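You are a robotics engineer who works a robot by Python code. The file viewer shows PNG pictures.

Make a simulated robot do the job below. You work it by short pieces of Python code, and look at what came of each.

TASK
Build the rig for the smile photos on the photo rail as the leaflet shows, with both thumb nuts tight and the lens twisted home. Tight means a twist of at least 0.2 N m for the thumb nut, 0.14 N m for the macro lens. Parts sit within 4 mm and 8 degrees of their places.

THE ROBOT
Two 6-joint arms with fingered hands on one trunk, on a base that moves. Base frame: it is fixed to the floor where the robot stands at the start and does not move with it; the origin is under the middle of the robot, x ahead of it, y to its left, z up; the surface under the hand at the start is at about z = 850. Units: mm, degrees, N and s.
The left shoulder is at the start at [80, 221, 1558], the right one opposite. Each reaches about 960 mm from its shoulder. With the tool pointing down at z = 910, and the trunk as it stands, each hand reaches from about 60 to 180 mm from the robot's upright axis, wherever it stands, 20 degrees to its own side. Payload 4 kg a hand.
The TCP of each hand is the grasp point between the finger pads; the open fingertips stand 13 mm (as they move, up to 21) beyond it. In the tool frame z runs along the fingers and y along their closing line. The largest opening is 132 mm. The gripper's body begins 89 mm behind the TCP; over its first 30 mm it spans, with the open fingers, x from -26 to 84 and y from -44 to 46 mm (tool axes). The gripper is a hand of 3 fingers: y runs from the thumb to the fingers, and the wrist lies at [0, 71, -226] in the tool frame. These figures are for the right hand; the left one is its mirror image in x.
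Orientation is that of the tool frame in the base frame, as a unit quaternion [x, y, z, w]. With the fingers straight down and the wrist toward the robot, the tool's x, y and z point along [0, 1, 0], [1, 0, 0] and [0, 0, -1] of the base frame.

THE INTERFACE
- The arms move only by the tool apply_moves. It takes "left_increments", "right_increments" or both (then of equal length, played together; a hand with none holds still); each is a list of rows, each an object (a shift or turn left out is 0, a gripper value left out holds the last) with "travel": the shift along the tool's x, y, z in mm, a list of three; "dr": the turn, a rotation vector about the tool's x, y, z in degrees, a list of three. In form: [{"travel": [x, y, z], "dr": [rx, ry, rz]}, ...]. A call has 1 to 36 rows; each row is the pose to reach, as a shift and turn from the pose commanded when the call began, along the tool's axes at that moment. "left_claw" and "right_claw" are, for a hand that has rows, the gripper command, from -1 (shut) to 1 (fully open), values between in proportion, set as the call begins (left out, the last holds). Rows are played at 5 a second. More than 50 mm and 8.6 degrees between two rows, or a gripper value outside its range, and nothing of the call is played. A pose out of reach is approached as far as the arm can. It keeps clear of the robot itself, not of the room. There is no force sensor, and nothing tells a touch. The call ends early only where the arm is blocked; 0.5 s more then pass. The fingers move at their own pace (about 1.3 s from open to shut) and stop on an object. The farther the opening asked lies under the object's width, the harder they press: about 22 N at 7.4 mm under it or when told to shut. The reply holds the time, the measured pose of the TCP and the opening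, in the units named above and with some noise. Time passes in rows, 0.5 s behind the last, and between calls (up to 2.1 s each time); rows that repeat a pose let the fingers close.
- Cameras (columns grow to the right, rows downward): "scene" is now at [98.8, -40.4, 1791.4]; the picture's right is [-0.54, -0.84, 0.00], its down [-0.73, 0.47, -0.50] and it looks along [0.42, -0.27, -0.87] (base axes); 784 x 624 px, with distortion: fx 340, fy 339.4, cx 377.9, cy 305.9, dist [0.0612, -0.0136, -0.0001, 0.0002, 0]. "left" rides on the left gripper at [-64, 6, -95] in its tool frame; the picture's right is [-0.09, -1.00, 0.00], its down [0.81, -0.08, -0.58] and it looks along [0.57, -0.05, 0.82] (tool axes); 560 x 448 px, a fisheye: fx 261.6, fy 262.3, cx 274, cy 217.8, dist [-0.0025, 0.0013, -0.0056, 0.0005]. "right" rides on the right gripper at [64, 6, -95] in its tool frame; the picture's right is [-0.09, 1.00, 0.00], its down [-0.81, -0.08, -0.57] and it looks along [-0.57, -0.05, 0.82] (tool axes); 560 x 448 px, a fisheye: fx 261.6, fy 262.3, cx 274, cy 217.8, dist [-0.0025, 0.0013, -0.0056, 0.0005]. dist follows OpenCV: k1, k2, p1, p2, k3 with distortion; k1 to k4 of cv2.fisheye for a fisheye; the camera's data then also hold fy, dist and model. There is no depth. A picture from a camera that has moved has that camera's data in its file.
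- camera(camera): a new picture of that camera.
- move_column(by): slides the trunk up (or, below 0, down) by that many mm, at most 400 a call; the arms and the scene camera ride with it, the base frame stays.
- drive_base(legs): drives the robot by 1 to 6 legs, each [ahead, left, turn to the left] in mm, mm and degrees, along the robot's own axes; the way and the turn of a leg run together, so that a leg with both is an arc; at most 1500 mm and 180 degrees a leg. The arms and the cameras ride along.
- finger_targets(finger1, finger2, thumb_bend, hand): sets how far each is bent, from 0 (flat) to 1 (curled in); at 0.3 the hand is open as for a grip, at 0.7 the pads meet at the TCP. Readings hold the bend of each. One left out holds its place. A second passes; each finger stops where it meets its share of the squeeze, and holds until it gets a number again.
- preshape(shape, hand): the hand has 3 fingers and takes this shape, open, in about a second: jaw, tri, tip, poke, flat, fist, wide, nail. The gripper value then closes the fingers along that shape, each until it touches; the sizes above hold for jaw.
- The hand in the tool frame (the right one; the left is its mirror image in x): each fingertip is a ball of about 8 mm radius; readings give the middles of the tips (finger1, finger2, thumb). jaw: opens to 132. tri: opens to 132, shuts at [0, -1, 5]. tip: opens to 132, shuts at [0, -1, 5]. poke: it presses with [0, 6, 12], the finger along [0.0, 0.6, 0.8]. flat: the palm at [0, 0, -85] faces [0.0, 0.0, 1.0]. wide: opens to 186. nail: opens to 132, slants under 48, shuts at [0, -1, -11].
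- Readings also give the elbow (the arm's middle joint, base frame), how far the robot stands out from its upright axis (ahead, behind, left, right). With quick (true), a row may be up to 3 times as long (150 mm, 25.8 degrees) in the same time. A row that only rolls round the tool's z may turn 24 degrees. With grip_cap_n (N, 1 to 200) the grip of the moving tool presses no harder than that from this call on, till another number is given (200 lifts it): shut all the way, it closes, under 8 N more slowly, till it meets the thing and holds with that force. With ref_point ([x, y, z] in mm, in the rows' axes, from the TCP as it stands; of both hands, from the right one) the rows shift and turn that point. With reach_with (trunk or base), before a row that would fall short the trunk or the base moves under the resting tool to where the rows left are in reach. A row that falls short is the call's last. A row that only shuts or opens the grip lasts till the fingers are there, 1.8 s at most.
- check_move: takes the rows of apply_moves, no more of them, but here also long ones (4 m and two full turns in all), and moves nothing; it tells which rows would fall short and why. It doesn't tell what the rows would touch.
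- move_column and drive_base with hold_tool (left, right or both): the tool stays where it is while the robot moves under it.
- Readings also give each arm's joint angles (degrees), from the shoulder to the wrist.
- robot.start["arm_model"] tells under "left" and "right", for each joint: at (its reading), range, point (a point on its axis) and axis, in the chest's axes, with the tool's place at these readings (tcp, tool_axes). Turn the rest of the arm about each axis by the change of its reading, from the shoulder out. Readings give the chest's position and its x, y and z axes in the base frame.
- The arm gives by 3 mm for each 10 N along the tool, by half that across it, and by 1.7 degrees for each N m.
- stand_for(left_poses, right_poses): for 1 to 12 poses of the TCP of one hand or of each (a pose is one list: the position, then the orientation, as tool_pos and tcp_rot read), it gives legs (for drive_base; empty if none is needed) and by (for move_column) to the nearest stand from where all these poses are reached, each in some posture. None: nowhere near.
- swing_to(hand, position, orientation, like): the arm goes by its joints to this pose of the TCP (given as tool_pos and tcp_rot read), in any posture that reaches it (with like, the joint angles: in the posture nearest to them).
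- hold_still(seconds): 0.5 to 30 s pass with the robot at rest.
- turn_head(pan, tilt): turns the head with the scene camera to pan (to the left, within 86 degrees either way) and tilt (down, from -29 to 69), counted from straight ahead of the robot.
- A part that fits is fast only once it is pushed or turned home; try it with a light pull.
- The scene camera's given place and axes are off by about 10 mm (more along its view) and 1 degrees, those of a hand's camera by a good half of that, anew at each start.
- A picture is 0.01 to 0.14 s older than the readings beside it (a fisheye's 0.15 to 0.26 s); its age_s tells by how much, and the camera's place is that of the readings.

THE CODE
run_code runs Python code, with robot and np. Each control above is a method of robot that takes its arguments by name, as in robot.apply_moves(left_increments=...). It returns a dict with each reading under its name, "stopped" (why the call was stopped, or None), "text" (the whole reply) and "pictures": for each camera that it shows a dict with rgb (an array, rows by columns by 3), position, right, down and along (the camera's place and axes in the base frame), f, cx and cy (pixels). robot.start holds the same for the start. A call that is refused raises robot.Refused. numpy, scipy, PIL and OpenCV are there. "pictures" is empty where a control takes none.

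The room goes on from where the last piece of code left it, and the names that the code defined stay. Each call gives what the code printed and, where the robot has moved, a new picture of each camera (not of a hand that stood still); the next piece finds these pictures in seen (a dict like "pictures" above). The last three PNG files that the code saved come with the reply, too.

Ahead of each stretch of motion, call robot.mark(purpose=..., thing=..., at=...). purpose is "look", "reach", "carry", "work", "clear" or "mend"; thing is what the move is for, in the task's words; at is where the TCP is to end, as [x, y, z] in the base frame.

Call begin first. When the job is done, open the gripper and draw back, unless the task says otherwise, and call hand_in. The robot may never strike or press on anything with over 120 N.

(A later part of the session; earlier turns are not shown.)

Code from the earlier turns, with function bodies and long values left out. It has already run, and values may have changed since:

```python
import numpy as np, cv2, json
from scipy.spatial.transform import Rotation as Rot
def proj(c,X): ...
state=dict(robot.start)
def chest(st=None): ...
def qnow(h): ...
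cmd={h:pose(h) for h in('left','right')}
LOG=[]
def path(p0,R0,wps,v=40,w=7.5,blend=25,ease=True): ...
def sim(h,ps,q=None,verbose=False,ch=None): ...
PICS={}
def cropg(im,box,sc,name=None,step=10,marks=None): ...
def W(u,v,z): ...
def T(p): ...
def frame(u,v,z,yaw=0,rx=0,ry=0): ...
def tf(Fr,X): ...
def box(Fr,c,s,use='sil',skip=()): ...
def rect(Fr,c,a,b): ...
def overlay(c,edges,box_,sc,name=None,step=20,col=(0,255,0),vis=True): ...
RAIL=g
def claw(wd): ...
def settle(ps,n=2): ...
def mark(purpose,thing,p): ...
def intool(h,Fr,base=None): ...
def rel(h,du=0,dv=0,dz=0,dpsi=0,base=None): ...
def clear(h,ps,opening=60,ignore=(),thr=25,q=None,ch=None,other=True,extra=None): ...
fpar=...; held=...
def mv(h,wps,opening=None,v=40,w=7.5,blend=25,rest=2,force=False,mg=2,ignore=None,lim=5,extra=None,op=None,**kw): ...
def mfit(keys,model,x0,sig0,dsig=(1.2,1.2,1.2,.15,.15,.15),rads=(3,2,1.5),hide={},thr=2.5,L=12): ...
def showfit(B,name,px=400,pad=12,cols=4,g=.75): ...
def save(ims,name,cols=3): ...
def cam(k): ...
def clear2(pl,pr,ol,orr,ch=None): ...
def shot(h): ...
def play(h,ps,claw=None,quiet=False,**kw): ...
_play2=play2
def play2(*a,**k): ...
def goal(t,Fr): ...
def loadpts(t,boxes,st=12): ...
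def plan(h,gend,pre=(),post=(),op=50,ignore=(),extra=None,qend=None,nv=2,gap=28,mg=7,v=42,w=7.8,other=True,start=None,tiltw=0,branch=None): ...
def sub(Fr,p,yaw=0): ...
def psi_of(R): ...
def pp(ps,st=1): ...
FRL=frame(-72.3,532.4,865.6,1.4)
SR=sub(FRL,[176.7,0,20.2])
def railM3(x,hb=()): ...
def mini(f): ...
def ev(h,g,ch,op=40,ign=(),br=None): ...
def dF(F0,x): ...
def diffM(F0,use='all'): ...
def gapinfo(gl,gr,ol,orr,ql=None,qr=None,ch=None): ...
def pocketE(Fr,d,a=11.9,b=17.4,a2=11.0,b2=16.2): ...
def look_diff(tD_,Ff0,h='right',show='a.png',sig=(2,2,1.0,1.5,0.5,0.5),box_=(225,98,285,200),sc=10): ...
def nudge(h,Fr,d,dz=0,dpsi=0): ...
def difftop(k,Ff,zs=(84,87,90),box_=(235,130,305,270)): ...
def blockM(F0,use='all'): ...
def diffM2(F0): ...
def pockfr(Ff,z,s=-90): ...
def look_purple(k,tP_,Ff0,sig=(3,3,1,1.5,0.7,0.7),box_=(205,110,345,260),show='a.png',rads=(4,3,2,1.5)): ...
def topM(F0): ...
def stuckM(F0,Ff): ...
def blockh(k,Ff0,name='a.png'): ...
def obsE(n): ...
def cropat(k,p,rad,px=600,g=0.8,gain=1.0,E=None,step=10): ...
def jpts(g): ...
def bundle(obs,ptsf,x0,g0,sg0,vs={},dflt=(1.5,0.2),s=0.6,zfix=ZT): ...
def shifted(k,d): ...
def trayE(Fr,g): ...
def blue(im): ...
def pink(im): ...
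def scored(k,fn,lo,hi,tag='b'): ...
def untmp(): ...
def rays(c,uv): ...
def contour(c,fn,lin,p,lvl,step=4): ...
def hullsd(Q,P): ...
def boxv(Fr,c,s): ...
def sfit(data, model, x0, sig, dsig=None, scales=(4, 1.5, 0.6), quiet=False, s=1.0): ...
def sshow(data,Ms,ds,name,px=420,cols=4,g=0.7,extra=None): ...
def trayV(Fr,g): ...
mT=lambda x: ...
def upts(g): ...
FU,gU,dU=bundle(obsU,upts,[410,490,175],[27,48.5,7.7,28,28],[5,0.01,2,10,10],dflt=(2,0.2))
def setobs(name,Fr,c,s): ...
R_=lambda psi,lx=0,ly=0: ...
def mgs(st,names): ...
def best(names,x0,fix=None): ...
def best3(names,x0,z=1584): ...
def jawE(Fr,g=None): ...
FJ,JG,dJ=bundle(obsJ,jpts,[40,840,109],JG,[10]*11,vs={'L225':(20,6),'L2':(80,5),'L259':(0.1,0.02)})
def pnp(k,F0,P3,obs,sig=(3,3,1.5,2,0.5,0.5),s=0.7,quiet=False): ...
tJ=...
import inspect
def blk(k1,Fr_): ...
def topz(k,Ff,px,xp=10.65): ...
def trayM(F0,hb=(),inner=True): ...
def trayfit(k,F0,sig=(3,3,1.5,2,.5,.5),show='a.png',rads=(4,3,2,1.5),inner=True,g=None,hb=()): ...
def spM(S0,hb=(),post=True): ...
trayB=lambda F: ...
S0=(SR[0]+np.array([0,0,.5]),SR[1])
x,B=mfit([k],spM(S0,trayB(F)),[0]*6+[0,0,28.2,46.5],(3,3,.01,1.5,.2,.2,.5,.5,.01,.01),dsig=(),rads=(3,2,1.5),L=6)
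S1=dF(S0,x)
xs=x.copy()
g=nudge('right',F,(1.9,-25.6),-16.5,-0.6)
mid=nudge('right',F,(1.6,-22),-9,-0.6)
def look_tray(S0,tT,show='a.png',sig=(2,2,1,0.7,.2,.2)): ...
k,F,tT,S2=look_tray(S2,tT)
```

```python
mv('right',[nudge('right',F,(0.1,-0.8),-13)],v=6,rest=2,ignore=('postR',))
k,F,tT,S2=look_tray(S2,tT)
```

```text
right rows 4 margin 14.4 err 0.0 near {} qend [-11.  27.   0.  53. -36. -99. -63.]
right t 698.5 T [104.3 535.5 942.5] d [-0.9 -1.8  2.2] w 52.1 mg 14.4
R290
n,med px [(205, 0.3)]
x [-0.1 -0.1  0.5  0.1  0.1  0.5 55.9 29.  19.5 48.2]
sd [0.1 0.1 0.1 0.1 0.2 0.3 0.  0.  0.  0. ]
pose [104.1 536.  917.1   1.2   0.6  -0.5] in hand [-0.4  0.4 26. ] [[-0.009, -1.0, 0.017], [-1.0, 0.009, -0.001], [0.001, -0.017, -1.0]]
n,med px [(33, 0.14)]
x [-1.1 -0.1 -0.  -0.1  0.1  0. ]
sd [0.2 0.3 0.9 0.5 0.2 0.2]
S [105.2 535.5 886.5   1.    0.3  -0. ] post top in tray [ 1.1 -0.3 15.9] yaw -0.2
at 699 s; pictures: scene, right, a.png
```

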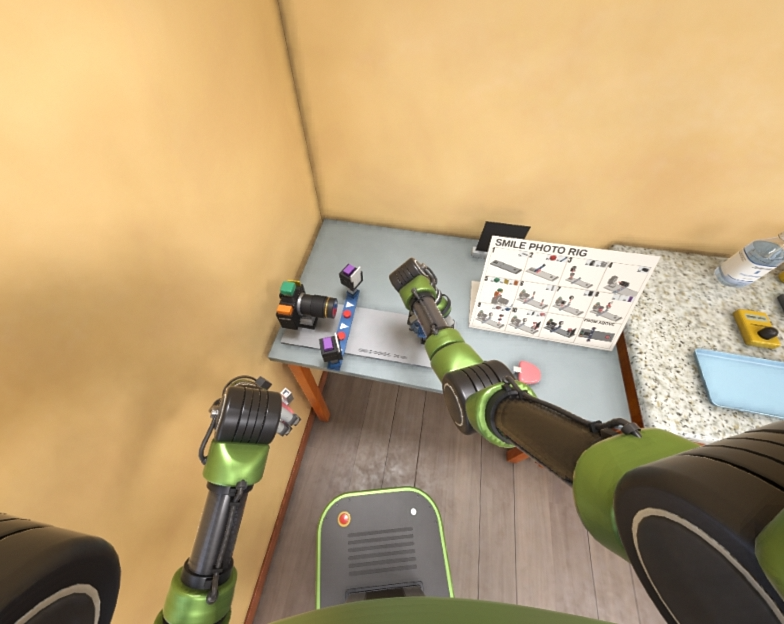

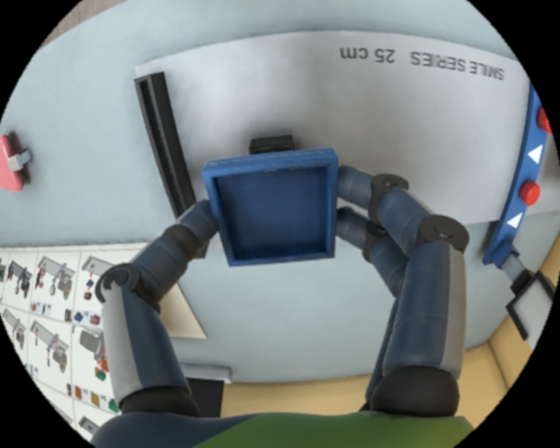

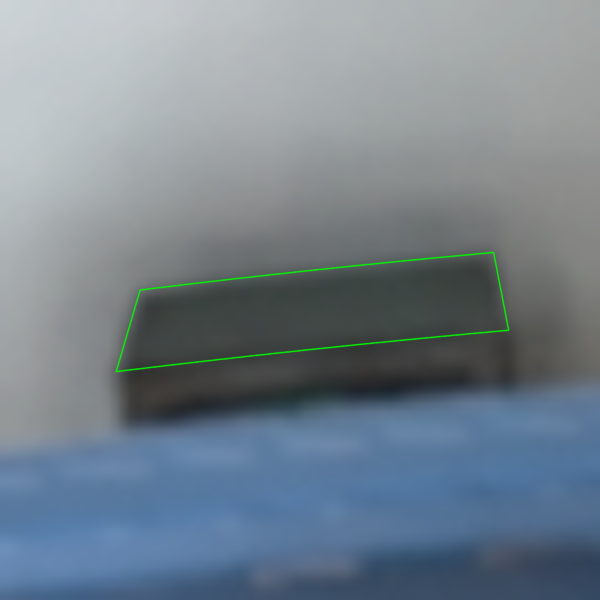

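```python
mv('right',[nudge('right',F,(0.4,0),-3)],v=3,rest=2,ignore=('postR',))
k,F,tT,S2=look_tray(S2,tT)
```

```text
right rows 3 margin 16.8 err 0.0 near {} qend [-11.  27.   0.  51. -36. -98. -62.]
right t 699.6 T [104.9 535.5 941.6] d [-0.8 -1.9  4.3] w 52.1 mg 16.8
R291
n,med px [(203, 0.28)]
x [ 0.   0.4  0.4  0.   0.8  0.2 55.9 29.  19.5 48.2]
sd [0.1 0.1 0.1 0.1 0.2 0.3 0.  0.  0.  0. ]
pose [104.9 535.6 916.4   1.2   1.5  -0.2] in hand [-0.8  0.4 25.6] [[-0.009, -0.999, 0.031], [-1.0, 0.009, -0.005], [0.004, -0.031, -1.0]]
n,med px [(36, 0.18)]
x [ 0.5 -0.4 -0.1  0.1  0.1 -0. ]
sd [0.2 0.3 0.9 0.5 0.2 0.2]
S [105.7 535.1 886.4   1.2   0.4  -0. ] post top in tray [ 0.8 -0.  16.5] yaw -0.1
at 700 s; pictures: scene, a.png
```

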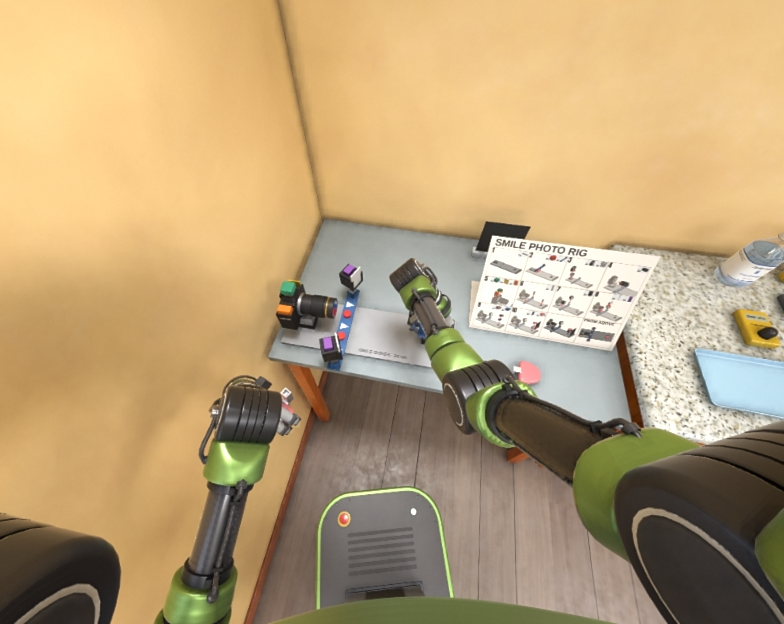

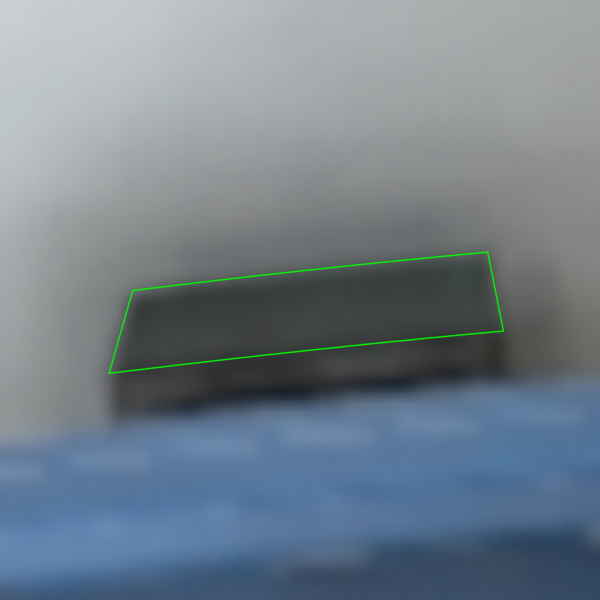

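```python
mark('clear','tray',W(105,536,975))
g=rel('right',0,0,2)
play('right',[g],claw(74)); 
k=shot('right')
FT,_=trayfit(k,F,sig=(1,1,1.5,1.5,1.5,1.5),show=None); print(state['right_gripper_width'])
kl=shot('left'); 
print(mini(jpts)); print(JG); print(mini(jawE)[:1500])
c=cam(kl); F0=held(kl,tJ)
save([cropg(c['rgb'],(185,105,375,330),5),overlay(c,jawE(F0),(185,105,375,330),5,step=10)],'a.png',cols=2)
```

```text
right t 700.4 pos [ 472.7 -271.2  939.1] d_cmd [-2.4  1.1 -0.2] rot_err [-0.2 -0.1  0. ] w 58.8 stopped None q [-11.3  25.4   0.   54.6 -35.7 -99.5 -62.7]
R292
n,med px [(183, 0.38)]
x [-2.1 -0.2  0.7  1.5  3.   5.4 55.9 29.  19.5 48.2]
sd [0.1 0.1 0.1 0.1 0.2 0.3 0.  0.  0.  0. ]
pose [102.8 535.3 917.1   2.8   4.5   5. ] in hand [-1.2  2.6 21.6] [[-0.039, -0.996, 0.081], [-0.994, 0.031, -0.1], [0.097, -0.084, -0.992]]
58.8
L293
g →f, fh; →px, s; →zt, mx; →my, mz; →nx, ny; →nz; dict px, s - s, zt t3 px, s - s neg zt t3 px, s + s, zt t3 px, s + s neg zt t3 mx, my mz t3 mx, my neg mz t3 nx, ny nz t3 nx, ny neg nz t3 f neg f 0 t3 f neg f, fh t3 f neg f neg 0 t3 f neg f neg fh t3 ('Pfl', 'Pfr', 'Pbl', 'Pbr', 'Ml', 'Mr', 'Nl', 'Nr', 'FLb', 'FLt', 'FRb', 'FRt') (12) RET ;
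[24.   7.3 40.9  7.8 46.1 13.1 27.5 32.2 -0.6 24.4 32.3]
g J JG J g →f, fh; →px, s; →zt, mx; →my, mz; →nx, ny; →nz; box Fr 0 0 fh 2 / l3 2 f * 2 f * fh l3 'all' (4) box Fr, px 0 zt 8 + 2 / l3 2 s * 2 s * zt 8 - l3 'all' (4) + →E; mx, my mz t3 mx, my neg mz t3 nx, ny nz t3 nx, ny neg nz t3 t4 FOR →p, E; circ Fr, p 2.5 8 (4) += →E; J E RET ;
at 701 s; pictures: scene, right, a.png
```

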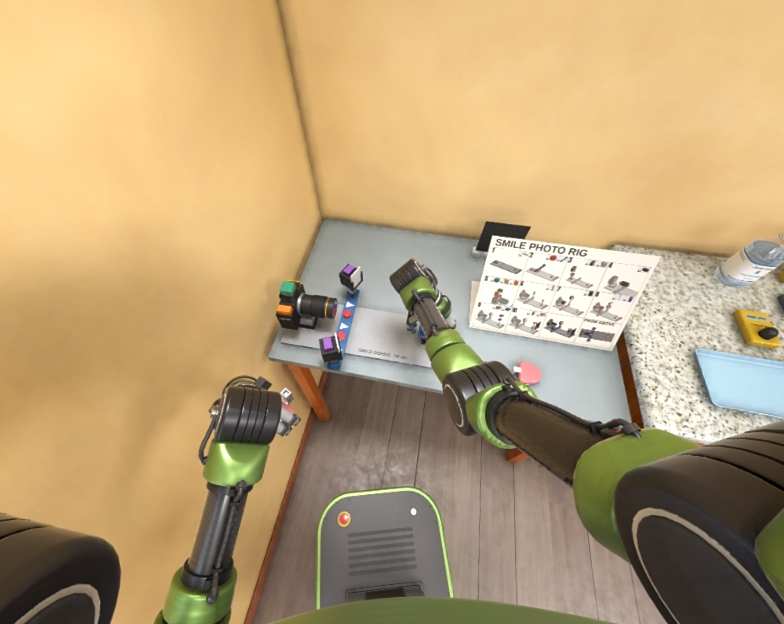

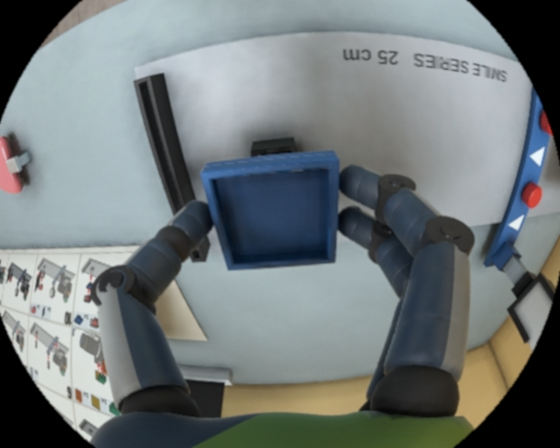

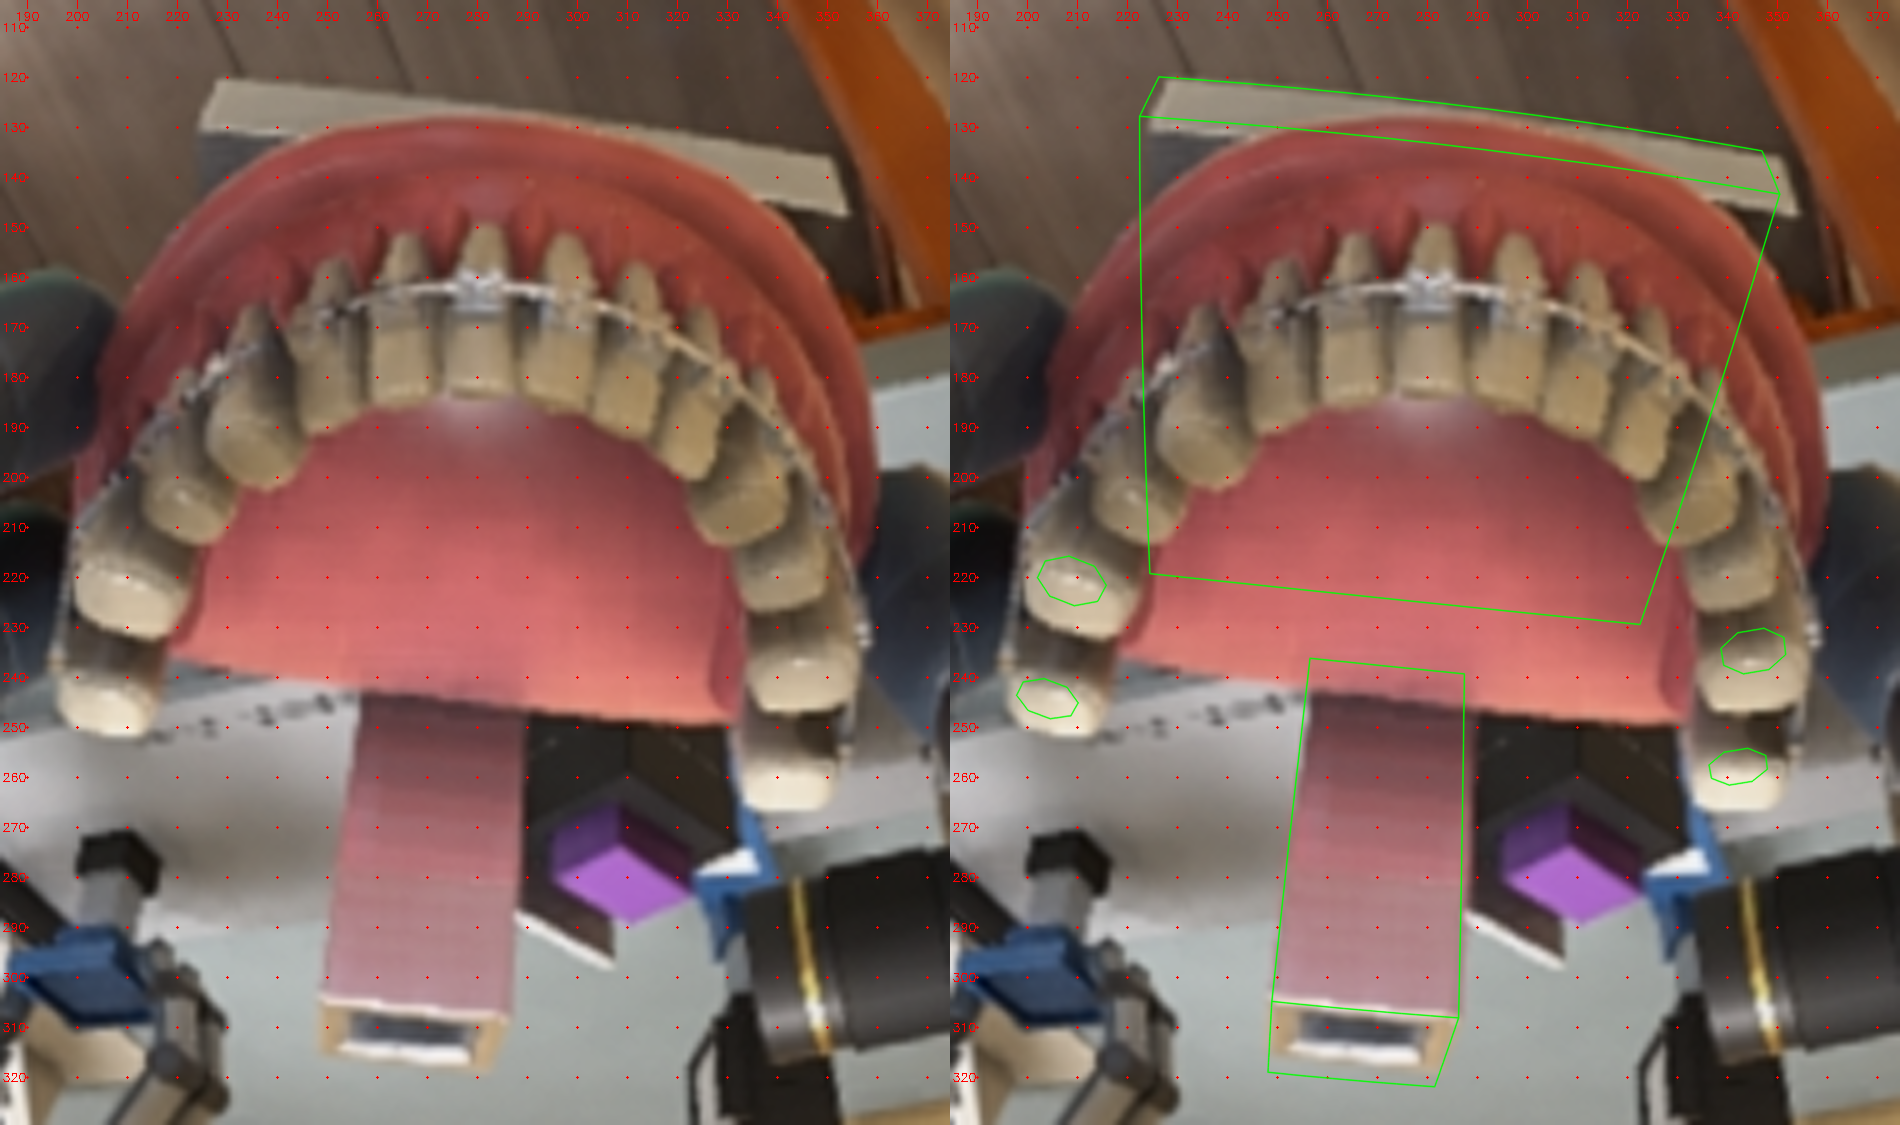

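```python
k=shot('right'); print(state['right_gripper_width'])
FT,_=trayfit(k,frame(105,535.5,916,1.2),sig=(2,2,2,1.5,1.5,1.5),show='b.png',rads=(6,4,3,2,1.5))
obs={'FRb':(227.7,120.8),'FRt':(224.3,130.5),'FLb':(351,136.8),'FLt':(354.2,147.8),'Pfr':(248.5,304),'Pfl':(286.2,307.8),'Ml':(341.7,260.5),'Mr':(204.6,245.8),'Nl':(345,237),'Nr':(209,222.5),'Pbr':(248.8,316),'Pbl':(282.7,319)}
res=pnp(kl,F0,jpts(JG),obs,sig=(3,3,3,3,6,6))
print(res)
```

```text
R294
58.8
n,med px [(244, 0.26)]
x [-0.4 -0.9 -0.2 -0.1  1.4  0.5 55.9 29.  19.5 48.2]
sd [0.1 0.1 0.1 0.1 0.1 0.2 0.  0.  0.  0. ]
pose [104.6 534.6 915.8   1.1   1.4   0.5] in hand [-0.7  0.8 23.1] [[-0.006, -1.0, 0.03], [-1.0, 0.005, -0.019], [0.019, -0.03, -0.999]]
x [-0.4  1.   0.6  0.2  1.3  3.2] rms 0.83 pose [-193.7  182.4 1090.1   64.5    1.5    3.8] in hand [-10.7  -1.5  15.2]
((array([ 234.9,  125. , 1090.1]), array([[ 0.7,  0.7,  0. ],
       [-0.7,  0.7, -0.1],
       [-0.1,  0. ,  1. ]])), (array([-10.7,  -1.5,  15.2]), array([[ 1. ,  0. ,  0.2],
       [-0. , -1. ,  0. ],
       [ 0.2, -0. , -1. ]])))
at 701 s; pictures: b.png
```

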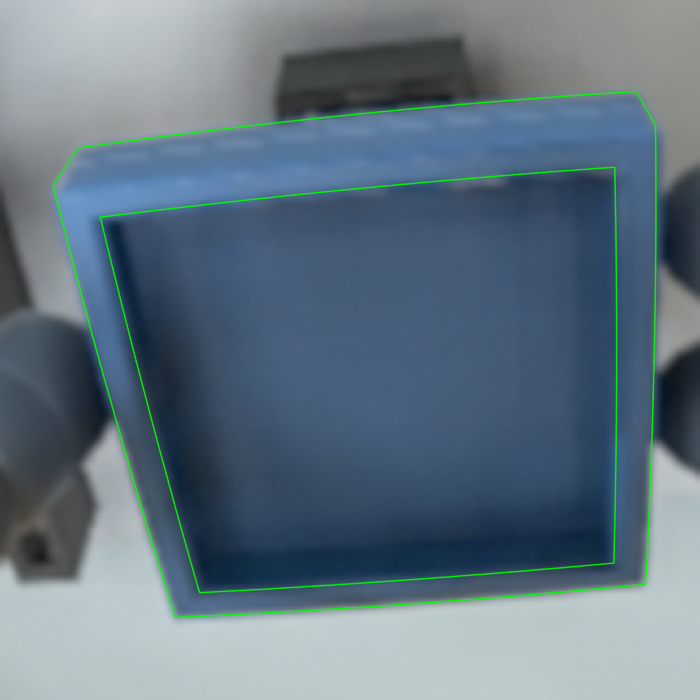

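```python
k=shot('right'); save([cam(k)['rgb']],'a.png'); print(claw(74), LOG[-1][:900])
```

```text
R295
0.1212121212121211 time_s: 700.4
left_tool_pos: [240.2, 118.3, 1106.5]
left_tcp_rot: [0.924, -0.374, 0.07, 0.039]
left_gripper_width: 60.0
left_shape: jaw
left_bend: [0.54, 0.51, 0.51]
left_fingertips: [[-11.9, 35.7, 5.0], [12.2, 39.0, 4.7], [0.2, -39.9, 4.0]]
left_joint angles: [-16.9, -28.9, 0.0, 140.9, -31.3, -86.4, -117.0]
left_elbow: [-147.4, 200.9, 1237.8]
right_tool_pos: [472.7, -271.2, 939.1]
right_tcp_rot: [0.156, 0.988, -0.005, -0.003]
right_gripper_width: 58.8
right_shape: jaw
right_bend: [0.52, 0.52, 0.52]
right_fingertips: [[12.0, 36.7, 4.1], [-12.4, 37.3, 5.0], [0.0, -38.1, 2.3]]
right_joint angles: [-11.3, 25.4, 0.0, 54.6, -35.7, -99.5, -62.7]
right_elbow: [167.5, -256.9, 1260.4]
right joints allow a turn about the tool's z of: [240.0, -100.0]
trunk travel left (down, up): [-838.0, 2.0]
robot x, y, heading: [-96.5, -65.7, -2.0]
stands out: [651.0, 290.0, 329.0, 305.0]
chest position: [-91.9,
at 701 s; pictures: a.png
```

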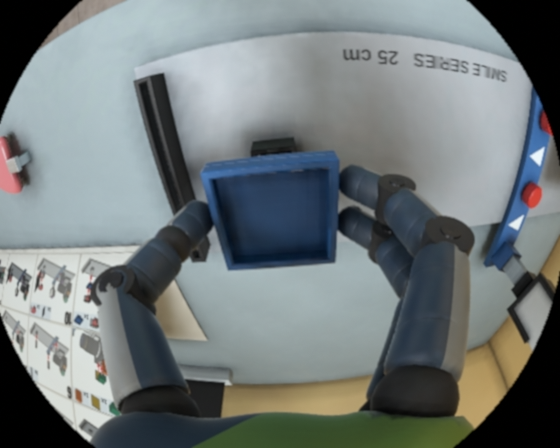

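```python
FJ,tJ=res
FTs=frame(104.8,535.5,915.5,1.2)
setobs('tray',FTs,(0,0,23.5),(56,56,11)); setobs('trayc',FTs,(0,0,9),(28,28,18))
print(np.round(tJ[1],3))
ldJ=loadpts(tJ,[((0,0,4),(48,48,8)),((-3,0,20),(62,64,26)),((40.9,0,27),(16,16,38))])
gl=goal(tJ,sub(FTs,(0,0,44),0)); print(T(gl[0]),psi_of(gl[1]),gl[1][:,2].round(2))
ch=chest()
print(ev('left',gl,ch,60)); print(ev('left',goal(tJ,sub(FTs,(0,0,22),0)),ch,72))
print(qnow('left'))
for z in (874,890,900):
    for lx in (-3,-6):
        print(z,lx,ev('right',(W(403,490,z),R_(-3.4,lx)),ch,88,('ujaw',)))
print(gU); print(mini(upts))
```

```text
[[ 1.   0.   0.2]
 [-0.  -1.   0. ]
 [ 0.2 -0.  -1. ]]
[111.9 534.9 976.7] -178.8 [-0.1 -0.2 -1. ]
m22 e59 j4=46 j6=-41 j7=-149 {'tray/fin': 19}
m23 e64 j4=38 j6=-36 j7=-148 {'postR/fin': 28, 'tray/fin': 7, 'trayc/fin': 24}
[ -16.9  -28.9    0.   140.9  -31.3  -86.4 -117. ]
874 -3 m9 e99 j4=43 j6=-105 j7=-11 {}
874 -6 m10 e99 j4=49 j6=-104 j7=-11 {}
890 -3 m5 e99 j4=49 j6=-109 j7=-11 {}
890 -6 m6 e99 j4=54 j6=-108 j7=-12 {}
900 -3 m3 e99 j4=52 j6=-111 j7=-12 {}
900 -6 m4 e99 j4=57 j6=-110 j7=-12 {}
[27.3 48.5  7.6 24.3 23.6]
g →x0, x1; →s, z0; →z1; dict x0, s z0 t3 x0, s neg z0 t3 x1, s z1 t3 x1, s neg z1 t3 ('Bfl', 'Bfr', 'Bbl', 'Bbr') (4) RET ;
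at 701 s; pictures: none, as the robot has not moved
```

```python
gr=(W(388,491,887),R_(-3.4,-6))
print(ev('right',gr,ch,88,()))
pr=plan('right',gr,pre=[rel('right',0,0,28)],op=88,ignore=('tray','trayc','postR'),mg=8)
pp(pr); clear('right',pr,88)
cmdR=cmd['right']
pl=plan('left',gl,post=[(gl[0]+np.array([0,0,18.]),gl[1])],op=62,extra=ldJ,other=False,v=36,w=6,gap=35)
pp(pl); clear('left',pl,62,extra=ldJ,other=False)
print(np.round(sim('left',pl)[1])[::2])
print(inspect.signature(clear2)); print(mini(clear2)[:1200])
```

```text
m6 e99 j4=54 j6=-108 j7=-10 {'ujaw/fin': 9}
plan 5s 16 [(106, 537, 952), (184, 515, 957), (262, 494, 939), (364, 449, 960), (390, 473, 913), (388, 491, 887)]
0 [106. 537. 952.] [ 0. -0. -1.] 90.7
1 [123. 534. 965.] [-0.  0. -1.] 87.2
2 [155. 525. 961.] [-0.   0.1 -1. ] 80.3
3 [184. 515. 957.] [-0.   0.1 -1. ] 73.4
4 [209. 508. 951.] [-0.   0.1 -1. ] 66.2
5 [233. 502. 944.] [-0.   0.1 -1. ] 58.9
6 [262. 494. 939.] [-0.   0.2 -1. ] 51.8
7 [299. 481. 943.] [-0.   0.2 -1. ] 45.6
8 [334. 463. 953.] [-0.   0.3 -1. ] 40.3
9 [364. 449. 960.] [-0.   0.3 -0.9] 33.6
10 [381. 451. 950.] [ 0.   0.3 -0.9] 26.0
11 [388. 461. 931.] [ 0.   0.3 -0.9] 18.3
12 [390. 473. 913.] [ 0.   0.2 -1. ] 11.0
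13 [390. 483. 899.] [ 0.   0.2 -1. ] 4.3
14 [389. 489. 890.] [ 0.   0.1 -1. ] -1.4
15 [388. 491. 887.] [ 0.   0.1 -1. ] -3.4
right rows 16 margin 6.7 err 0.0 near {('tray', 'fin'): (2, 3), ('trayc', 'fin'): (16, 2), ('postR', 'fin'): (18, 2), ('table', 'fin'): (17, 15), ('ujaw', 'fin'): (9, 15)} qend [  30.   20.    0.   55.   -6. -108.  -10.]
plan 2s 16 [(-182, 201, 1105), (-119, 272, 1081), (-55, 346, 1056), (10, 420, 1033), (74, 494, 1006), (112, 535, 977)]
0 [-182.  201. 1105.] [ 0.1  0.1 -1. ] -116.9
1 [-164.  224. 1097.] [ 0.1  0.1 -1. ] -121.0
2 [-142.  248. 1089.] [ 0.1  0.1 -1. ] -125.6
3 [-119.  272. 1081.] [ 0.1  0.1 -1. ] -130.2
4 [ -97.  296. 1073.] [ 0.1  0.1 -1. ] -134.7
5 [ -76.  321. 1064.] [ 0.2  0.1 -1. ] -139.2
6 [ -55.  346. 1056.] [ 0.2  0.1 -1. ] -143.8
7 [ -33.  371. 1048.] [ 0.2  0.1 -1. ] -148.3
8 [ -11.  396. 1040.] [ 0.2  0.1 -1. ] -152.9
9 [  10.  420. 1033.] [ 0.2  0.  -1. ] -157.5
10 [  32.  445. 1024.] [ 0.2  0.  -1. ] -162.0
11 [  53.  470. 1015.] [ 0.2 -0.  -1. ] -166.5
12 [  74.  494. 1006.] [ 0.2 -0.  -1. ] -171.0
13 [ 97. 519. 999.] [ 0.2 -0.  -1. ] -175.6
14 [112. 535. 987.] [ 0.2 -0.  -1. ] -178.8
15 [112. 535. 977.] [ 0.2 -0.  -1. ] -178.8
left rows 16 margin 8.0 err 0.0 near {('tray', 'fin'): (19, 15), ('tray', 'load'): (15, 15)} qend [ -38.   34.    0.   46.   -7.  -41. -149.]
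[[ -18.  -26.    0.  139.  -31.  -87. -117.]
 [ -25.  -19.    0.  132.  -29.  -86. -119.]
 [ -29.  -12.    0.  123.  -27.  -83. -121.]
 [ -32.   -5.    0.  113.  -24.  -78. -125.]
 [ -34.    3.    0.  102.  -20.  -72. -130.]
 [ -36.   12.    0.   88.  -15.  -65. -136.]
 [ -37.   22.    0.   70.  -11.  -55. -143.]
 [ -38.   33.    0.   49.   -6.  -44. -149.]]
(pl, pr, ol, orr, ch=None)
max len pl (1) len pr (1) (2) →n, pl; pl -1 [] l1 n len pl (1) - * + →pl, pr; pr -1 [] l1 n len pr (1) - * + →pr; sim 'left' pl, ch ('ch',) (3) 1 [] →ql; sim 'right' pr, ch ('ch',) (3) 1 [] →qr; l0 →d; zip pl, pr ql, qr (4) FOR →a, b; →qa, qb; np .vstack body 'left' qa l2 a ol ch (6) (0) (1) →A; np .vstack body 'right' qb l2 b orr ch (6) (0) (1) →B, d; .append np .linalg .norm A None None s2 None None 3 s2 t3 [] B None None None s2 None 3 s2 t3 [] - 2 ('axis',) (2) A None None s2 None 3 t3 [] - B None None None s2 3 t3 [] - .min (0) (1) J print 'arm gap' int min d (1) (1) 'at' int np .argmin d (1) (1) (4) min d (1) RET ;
at 701 s; pictures: none, as the robot has not moved
```

```python
p,R=cmd['right']
wps=[rel('right',0,0,42),(W(190,522,978),R_(74,-8)),(W(280,503,925),R_(40,-10)),(W(345,492,896),R_(10,-9)),gr]
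pr=path(p,R,wps,v=40,w=7.8,blend=30)
pp(pr); clear('right',pr,88)
print(np.round(sim('right',pr)[1])[:,5])
```

```text
0 [106. 537. 953.] [ 0. -0. -1.] 90.7
1 [114. 536. 979.] [-0. -0. -1.] 89.4
2 [147. 530. 980.] [-0.1  0.  -1. ] 82.5
3 [180. 524. 977.] [-0.1  0.  -1. ] 75.6
4 [206. 519. 969.] [-0.1  0.1 -1. ] 68.0
5 [226. 514. 957.] [-0.1  0.1 -1. ] 60.3
6 [247. 510. 944.] [-0.1  0.1 -1. ] 52.5
7 [267. 506. 933.] [-0.1  0.1 -1. ] 44.8
8 [286. 502. 923.] [-0.1  0.1 -1. ] 37.0
9 [303. 499. 915.] [-0.1  0.1 -1. ] 29.2
10 [320. 496. 907.] [-0.1  0.1 -1. ] 21.5
11 [337. 493. 900.] [-0.   0.1 -1. ] 13.7
12 [358. 492. 893.] [-0.   0.1 -1. ] 6.0
13 [380. 491. 889.] [ 0.   0.1 -1. ] -0.9
14 [388. 491. 887.] [ 0.   0.1 -1. ] -3.4
right rows 15 margin 6.1 err 0.0 near {('tray', 'fin'): (15, 0), ('ujaw', 'fin'): (9, 14), ('table', 'fin'): (17, 14)} qend [  30.   20.    0.   55.   -6. -108.  -10.]
[-101. -105. -107. -108. -108. -109. -109. -109. -109. -109. -109. -109. -109. -108. -108.]
at 701 s; pictures: none, as the robot has not moved
```

```python
def ujE(Fr,g=None):
    x0,x1,s,z0,z1=g if g is not None else gU
    E=box(Fr,((x0+x1)/2,0,z0-4),(x1-x0,2*s,8),'all')+box(Fr,(41,0,8),(10,10,16),'all')
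    E+=rect(Fr,(2,0,20),60,68)
    return E
ims=[]
for kk in ['R274','R275','R284','R285']:
    c=cam(kk); px=proj(c,tf(FU,np.array([10,0,20.]))); px=np.ravel(px)[:2]
    b=(int(max(0,px[0]-75)),int(max(0,px[1]-75)),int(max(0,px[0]-75))+150,int(max(0,px[1]-75))+150)
    ims.append(overlay(c,ujE(FU),b,4,step=20))
save(ims,'a.png',cols=2)
```

```text
at 701 s; pictures: a.png
```

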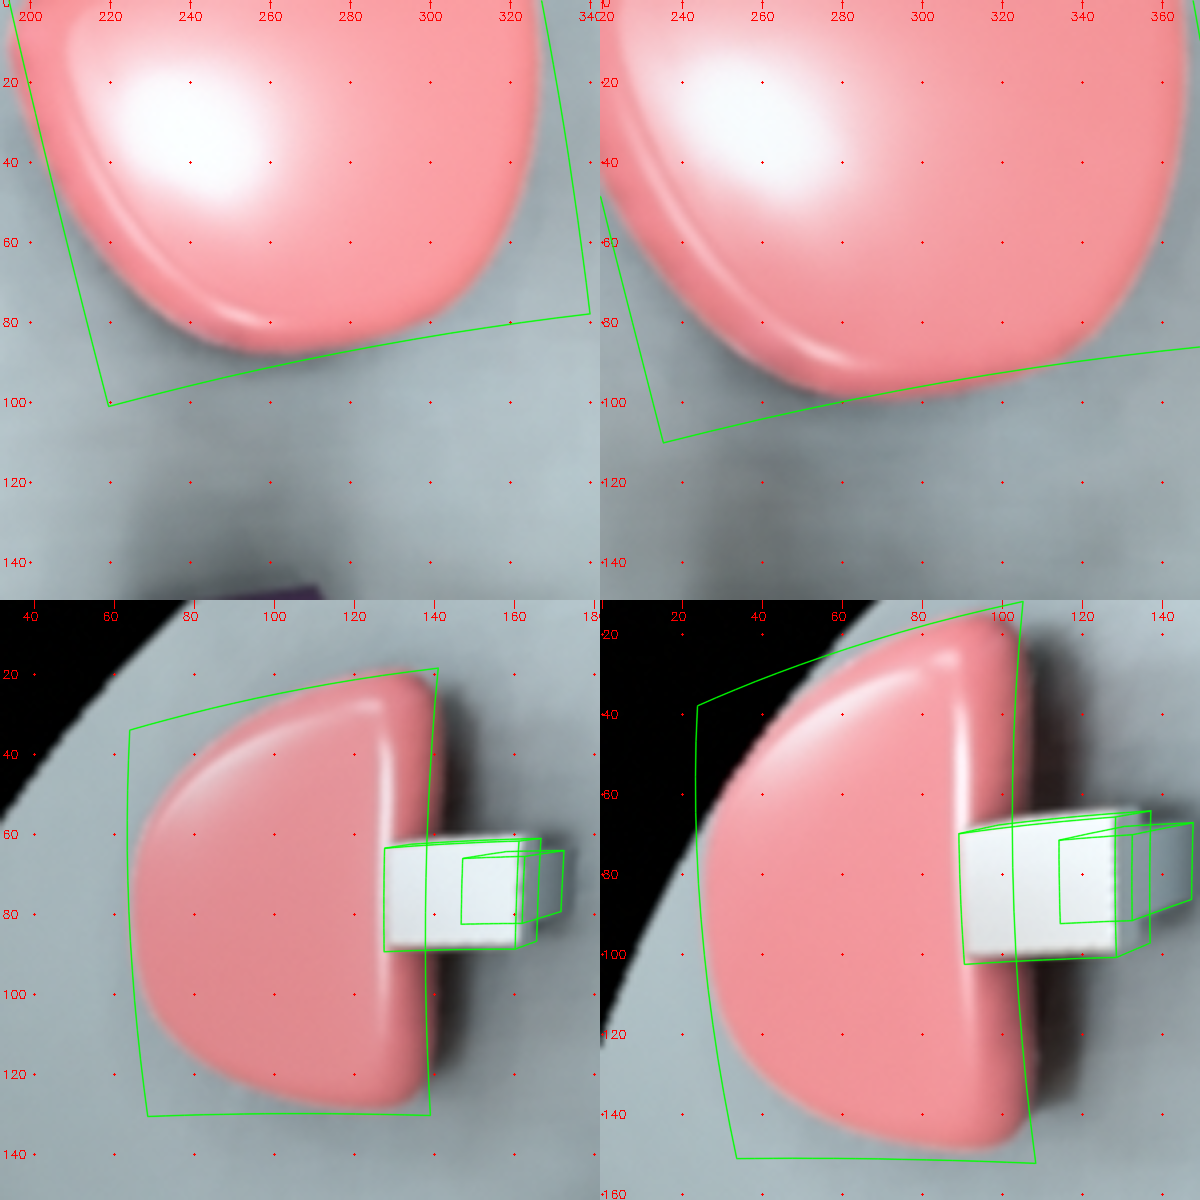

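```python
PR=[cmd['right']]*2+pr
PL=[cmd['left']]*2+pl
clear2(PL,PR,62,96)
print(inspect.getclosurevars(play2).nonlocals.keys() if play2.__closure__ else None); print(mini(play2)[:1500])
```

```text
arm gap 169 at 16
None
_play2 a m0 k (1) →r; k .get 'check' (1) J r 'stopped' [] J short_of r (1) J print r 'text' [] (1) pose 'left' (1) cmd 'left' →; pose 'right' (1) cmd 'right' →; RuntimeError 'stopped or short' (1) r RET ;
at 701 s; pictures: none, as the robot has not moved
```

```python
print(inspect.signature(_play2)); print(mini(_play2)[:1800])
```

```text
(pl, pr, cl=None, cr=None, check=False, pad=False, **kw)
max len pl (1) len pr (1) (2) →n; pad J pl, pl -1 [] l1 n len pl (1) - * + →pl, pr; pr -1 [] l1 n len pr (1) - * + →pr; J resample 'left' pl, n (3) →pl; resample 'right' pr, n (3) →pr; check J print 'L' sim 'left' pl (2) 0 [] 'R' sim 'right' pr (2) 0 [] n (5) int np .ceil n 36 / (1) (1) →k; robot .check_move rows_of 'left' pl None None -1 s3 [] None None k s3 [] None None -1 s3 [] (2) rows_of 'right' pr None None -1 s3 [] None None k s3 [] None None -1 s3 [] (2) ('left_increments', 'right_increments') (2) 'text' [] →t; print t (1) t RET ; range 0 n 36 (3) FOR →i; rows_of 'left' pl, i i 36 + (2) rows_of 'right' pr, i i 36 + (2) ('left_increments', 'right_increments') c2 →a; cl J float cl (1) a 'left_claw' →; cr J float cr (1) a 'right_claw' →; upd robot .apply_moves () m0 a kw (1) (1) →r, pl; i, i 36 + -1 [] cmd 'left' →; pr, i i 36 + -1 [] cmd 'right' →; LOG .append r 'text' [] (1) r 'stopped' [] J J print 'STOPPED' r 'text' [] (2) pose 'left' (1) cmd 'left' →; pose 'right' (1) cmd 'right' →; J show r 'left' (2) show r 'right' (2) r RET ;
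at 701 s; pictures: none, as the robot has not moved
```

```python
mark('carry','lower jaw',W(112,535,955))
r=play2(settle(PL,2),settle(PR,2),None,claw(96),pad=True)
kl=shot('left'); kr=shot('right')
c=cam(kl); F0=held(kl,tJ)
def trayE(Fr): return box(Fr,(0,0,24),(55.9,55.9,10),'all')+rect(Fr,(0,0,29),48.2,48.2)
save([cropg(c['rgb'],(185,75,375,330),5),overlay(c,jawE(F0)+trayE(FTs),(185,75,375,330),5,step=10)],'a.png',cols=2)
```

```text
left t 705.9 pos [ 470.3 -276.   976.9] d_cmd [-0.5  1.5  0.2] rot_err [ 0.3 -0.4 -0.2] w 59.9 stopped None q [ -38.    31.9    0.    49.8   -6.7  -42.8 -149.4]
right t 705.9 pos [ 338.3 -524.7  885.4] d_cmd [-2.4  0.2 -1.6] rot_err [ 0.1 -0.  -0.1] w 96.1 stopped None q [  30.1   18.3    0.    57.5   -6.  -109.1  -10.4]
L296
R297
at 706 s; pictures: scene, right, left, a.png
```

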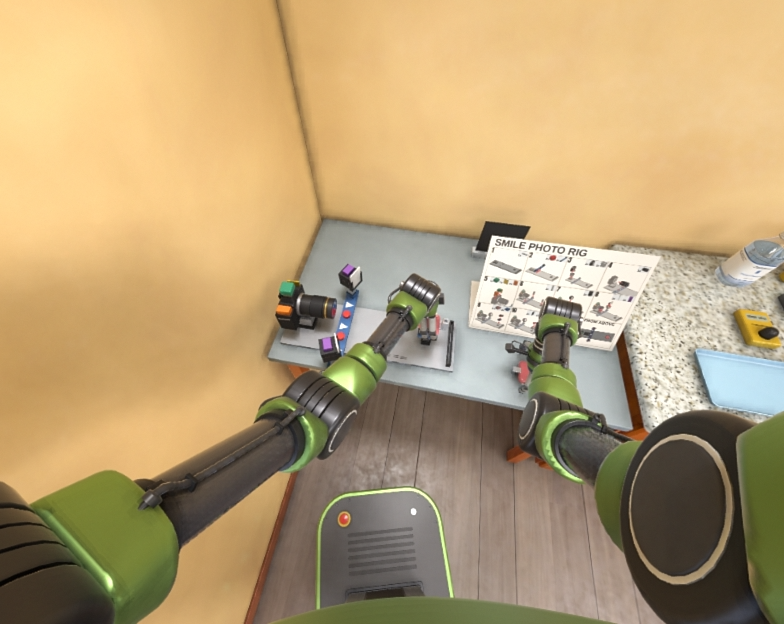

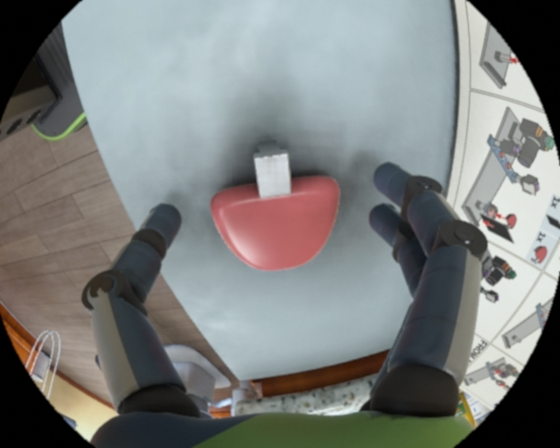

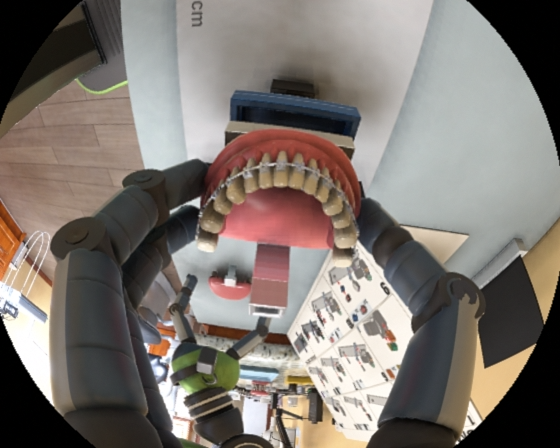

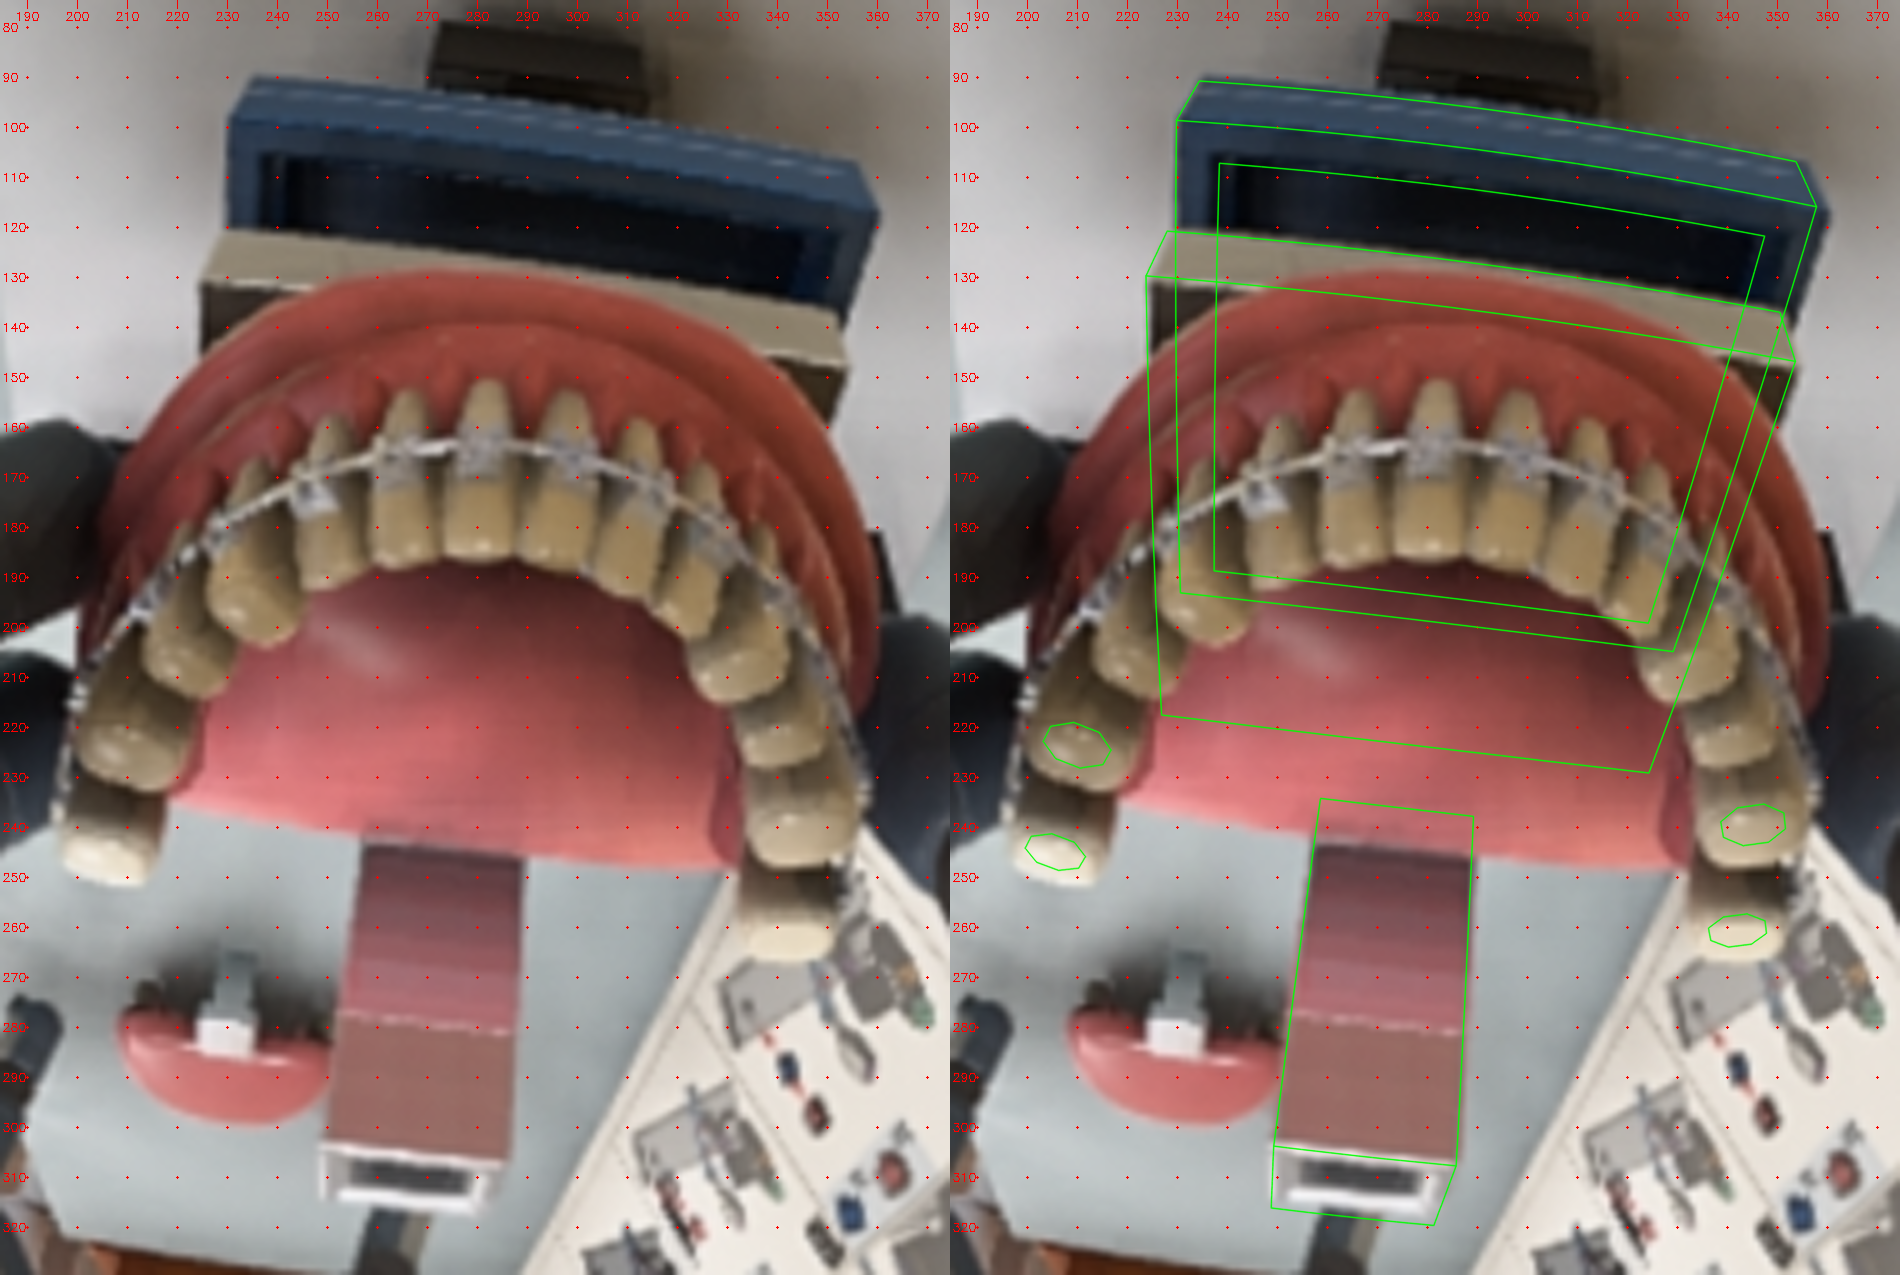

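```python
def jawM(F0):
    def m(x):
        Fr=dF(F0,x); f,fh,px,s,zt=JG[:5]
        E=box(Fr,(0,0,fh/2),(2*f,2*f,fh),'all')
        E+=box(Fr,(px,0,(zt+20)/2),(2*s,2*s,zt-20),'all',skip=('bot',))
        return E,jawB(Fr)
    return m
def jawB(Fr):
    return [(Fr,(-1,0,19),np.array([44.,56,22])),(Fr,(-3,0,17),np.array([54.,36,16])),(Fr,(-5,0,17),np.array([52.,24,16])),(Fr,(5,0,20),np.array([40.,66,24]))]
def look_jaw(tJ,FT0,show='a.png',bx=(205,75,375,175),sc=5,k=None):
    k=k or shot('left')
    F0=held(k,tJ)
    x,B=mfit([k],jawM(F0),[0]*6,(1,1,1,1,1,1.5),dsig=(),rads=(2.5,2,1.5),L=6)
    Fj=dF(F0,x)
    def m(x):
        Fr=dF(FT0,x)
        E=box(Fr,(0,0,24),(55.9,55.9,10),'sil')
        return E,[(Fj,(0,0,3.6),np.array([49.,49,8]))]+[(a,b,s+4) for a,b,s in jawB(Fj)]
    x,B2=mfit([k],m,[0]*6,(2,2,2,1.5,.7,.5),dsig=(),rads=(4,3,2,1.5),L=6)
    Ft=dF(FT0,x)
    rel_=Ft[1].T@(Fj[0]-Ft[0]); Rr=Rot.from_matrix(Ft[1].T@Fj[1]).as_rotvec()*57.3
    print('jaw',fpar(Fj),'tray',fpar(Ft)); print('jaw in tray',rel_.round(1),'rot xyz',Rr.round(1))
    c=dict(cam(k)); c['rgb']=(255*np.clip(c['rgb']/255*1.3,0,1)**.7).astype(np.uint8)
    save([cropg(c['rgb'],bx,sc),overlay(c,box(Fj,(0,0,3.65),(48,48,7.3),'all')+box(Ft,(0,0,24),(55.9,55.9,10),'all')+rect(Ft,(0,0,29),51,51),bx,sc,step=10)],show,cols=1)
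    showfit(B,'b.png',700)
    return k,Fj,Ft,intool('left',Fj,PICS[k]['base'])
k,Fj,Ft,tJ2=look_jaw(tJ,FTs,k=kl,sc=8)
```

```text
n,med px [(54, 0.16)]
x [-0.6  0.5  0.  -0.2  0.1  1.2]
sd [0.2 0.1 0.2 0.4 0.5 0.3]
n,med px [(58, 0.33)]
x [-1.4  0.4  2.2 -0.5 -0.   0.2]
sd [0.2 0.4 0.4 0.3 0.7 0.5]
jaw [103.3 534.6 959.9   0.9   0.2   1.4] tray [103.4 535.8 917.7   0.7  -0.    0.2]
jaw in tray [-0.3 -1.3 42.1] rot xyz [0.2 1.2 0.2]
at 706 s; pictures: a.png, b.png
```

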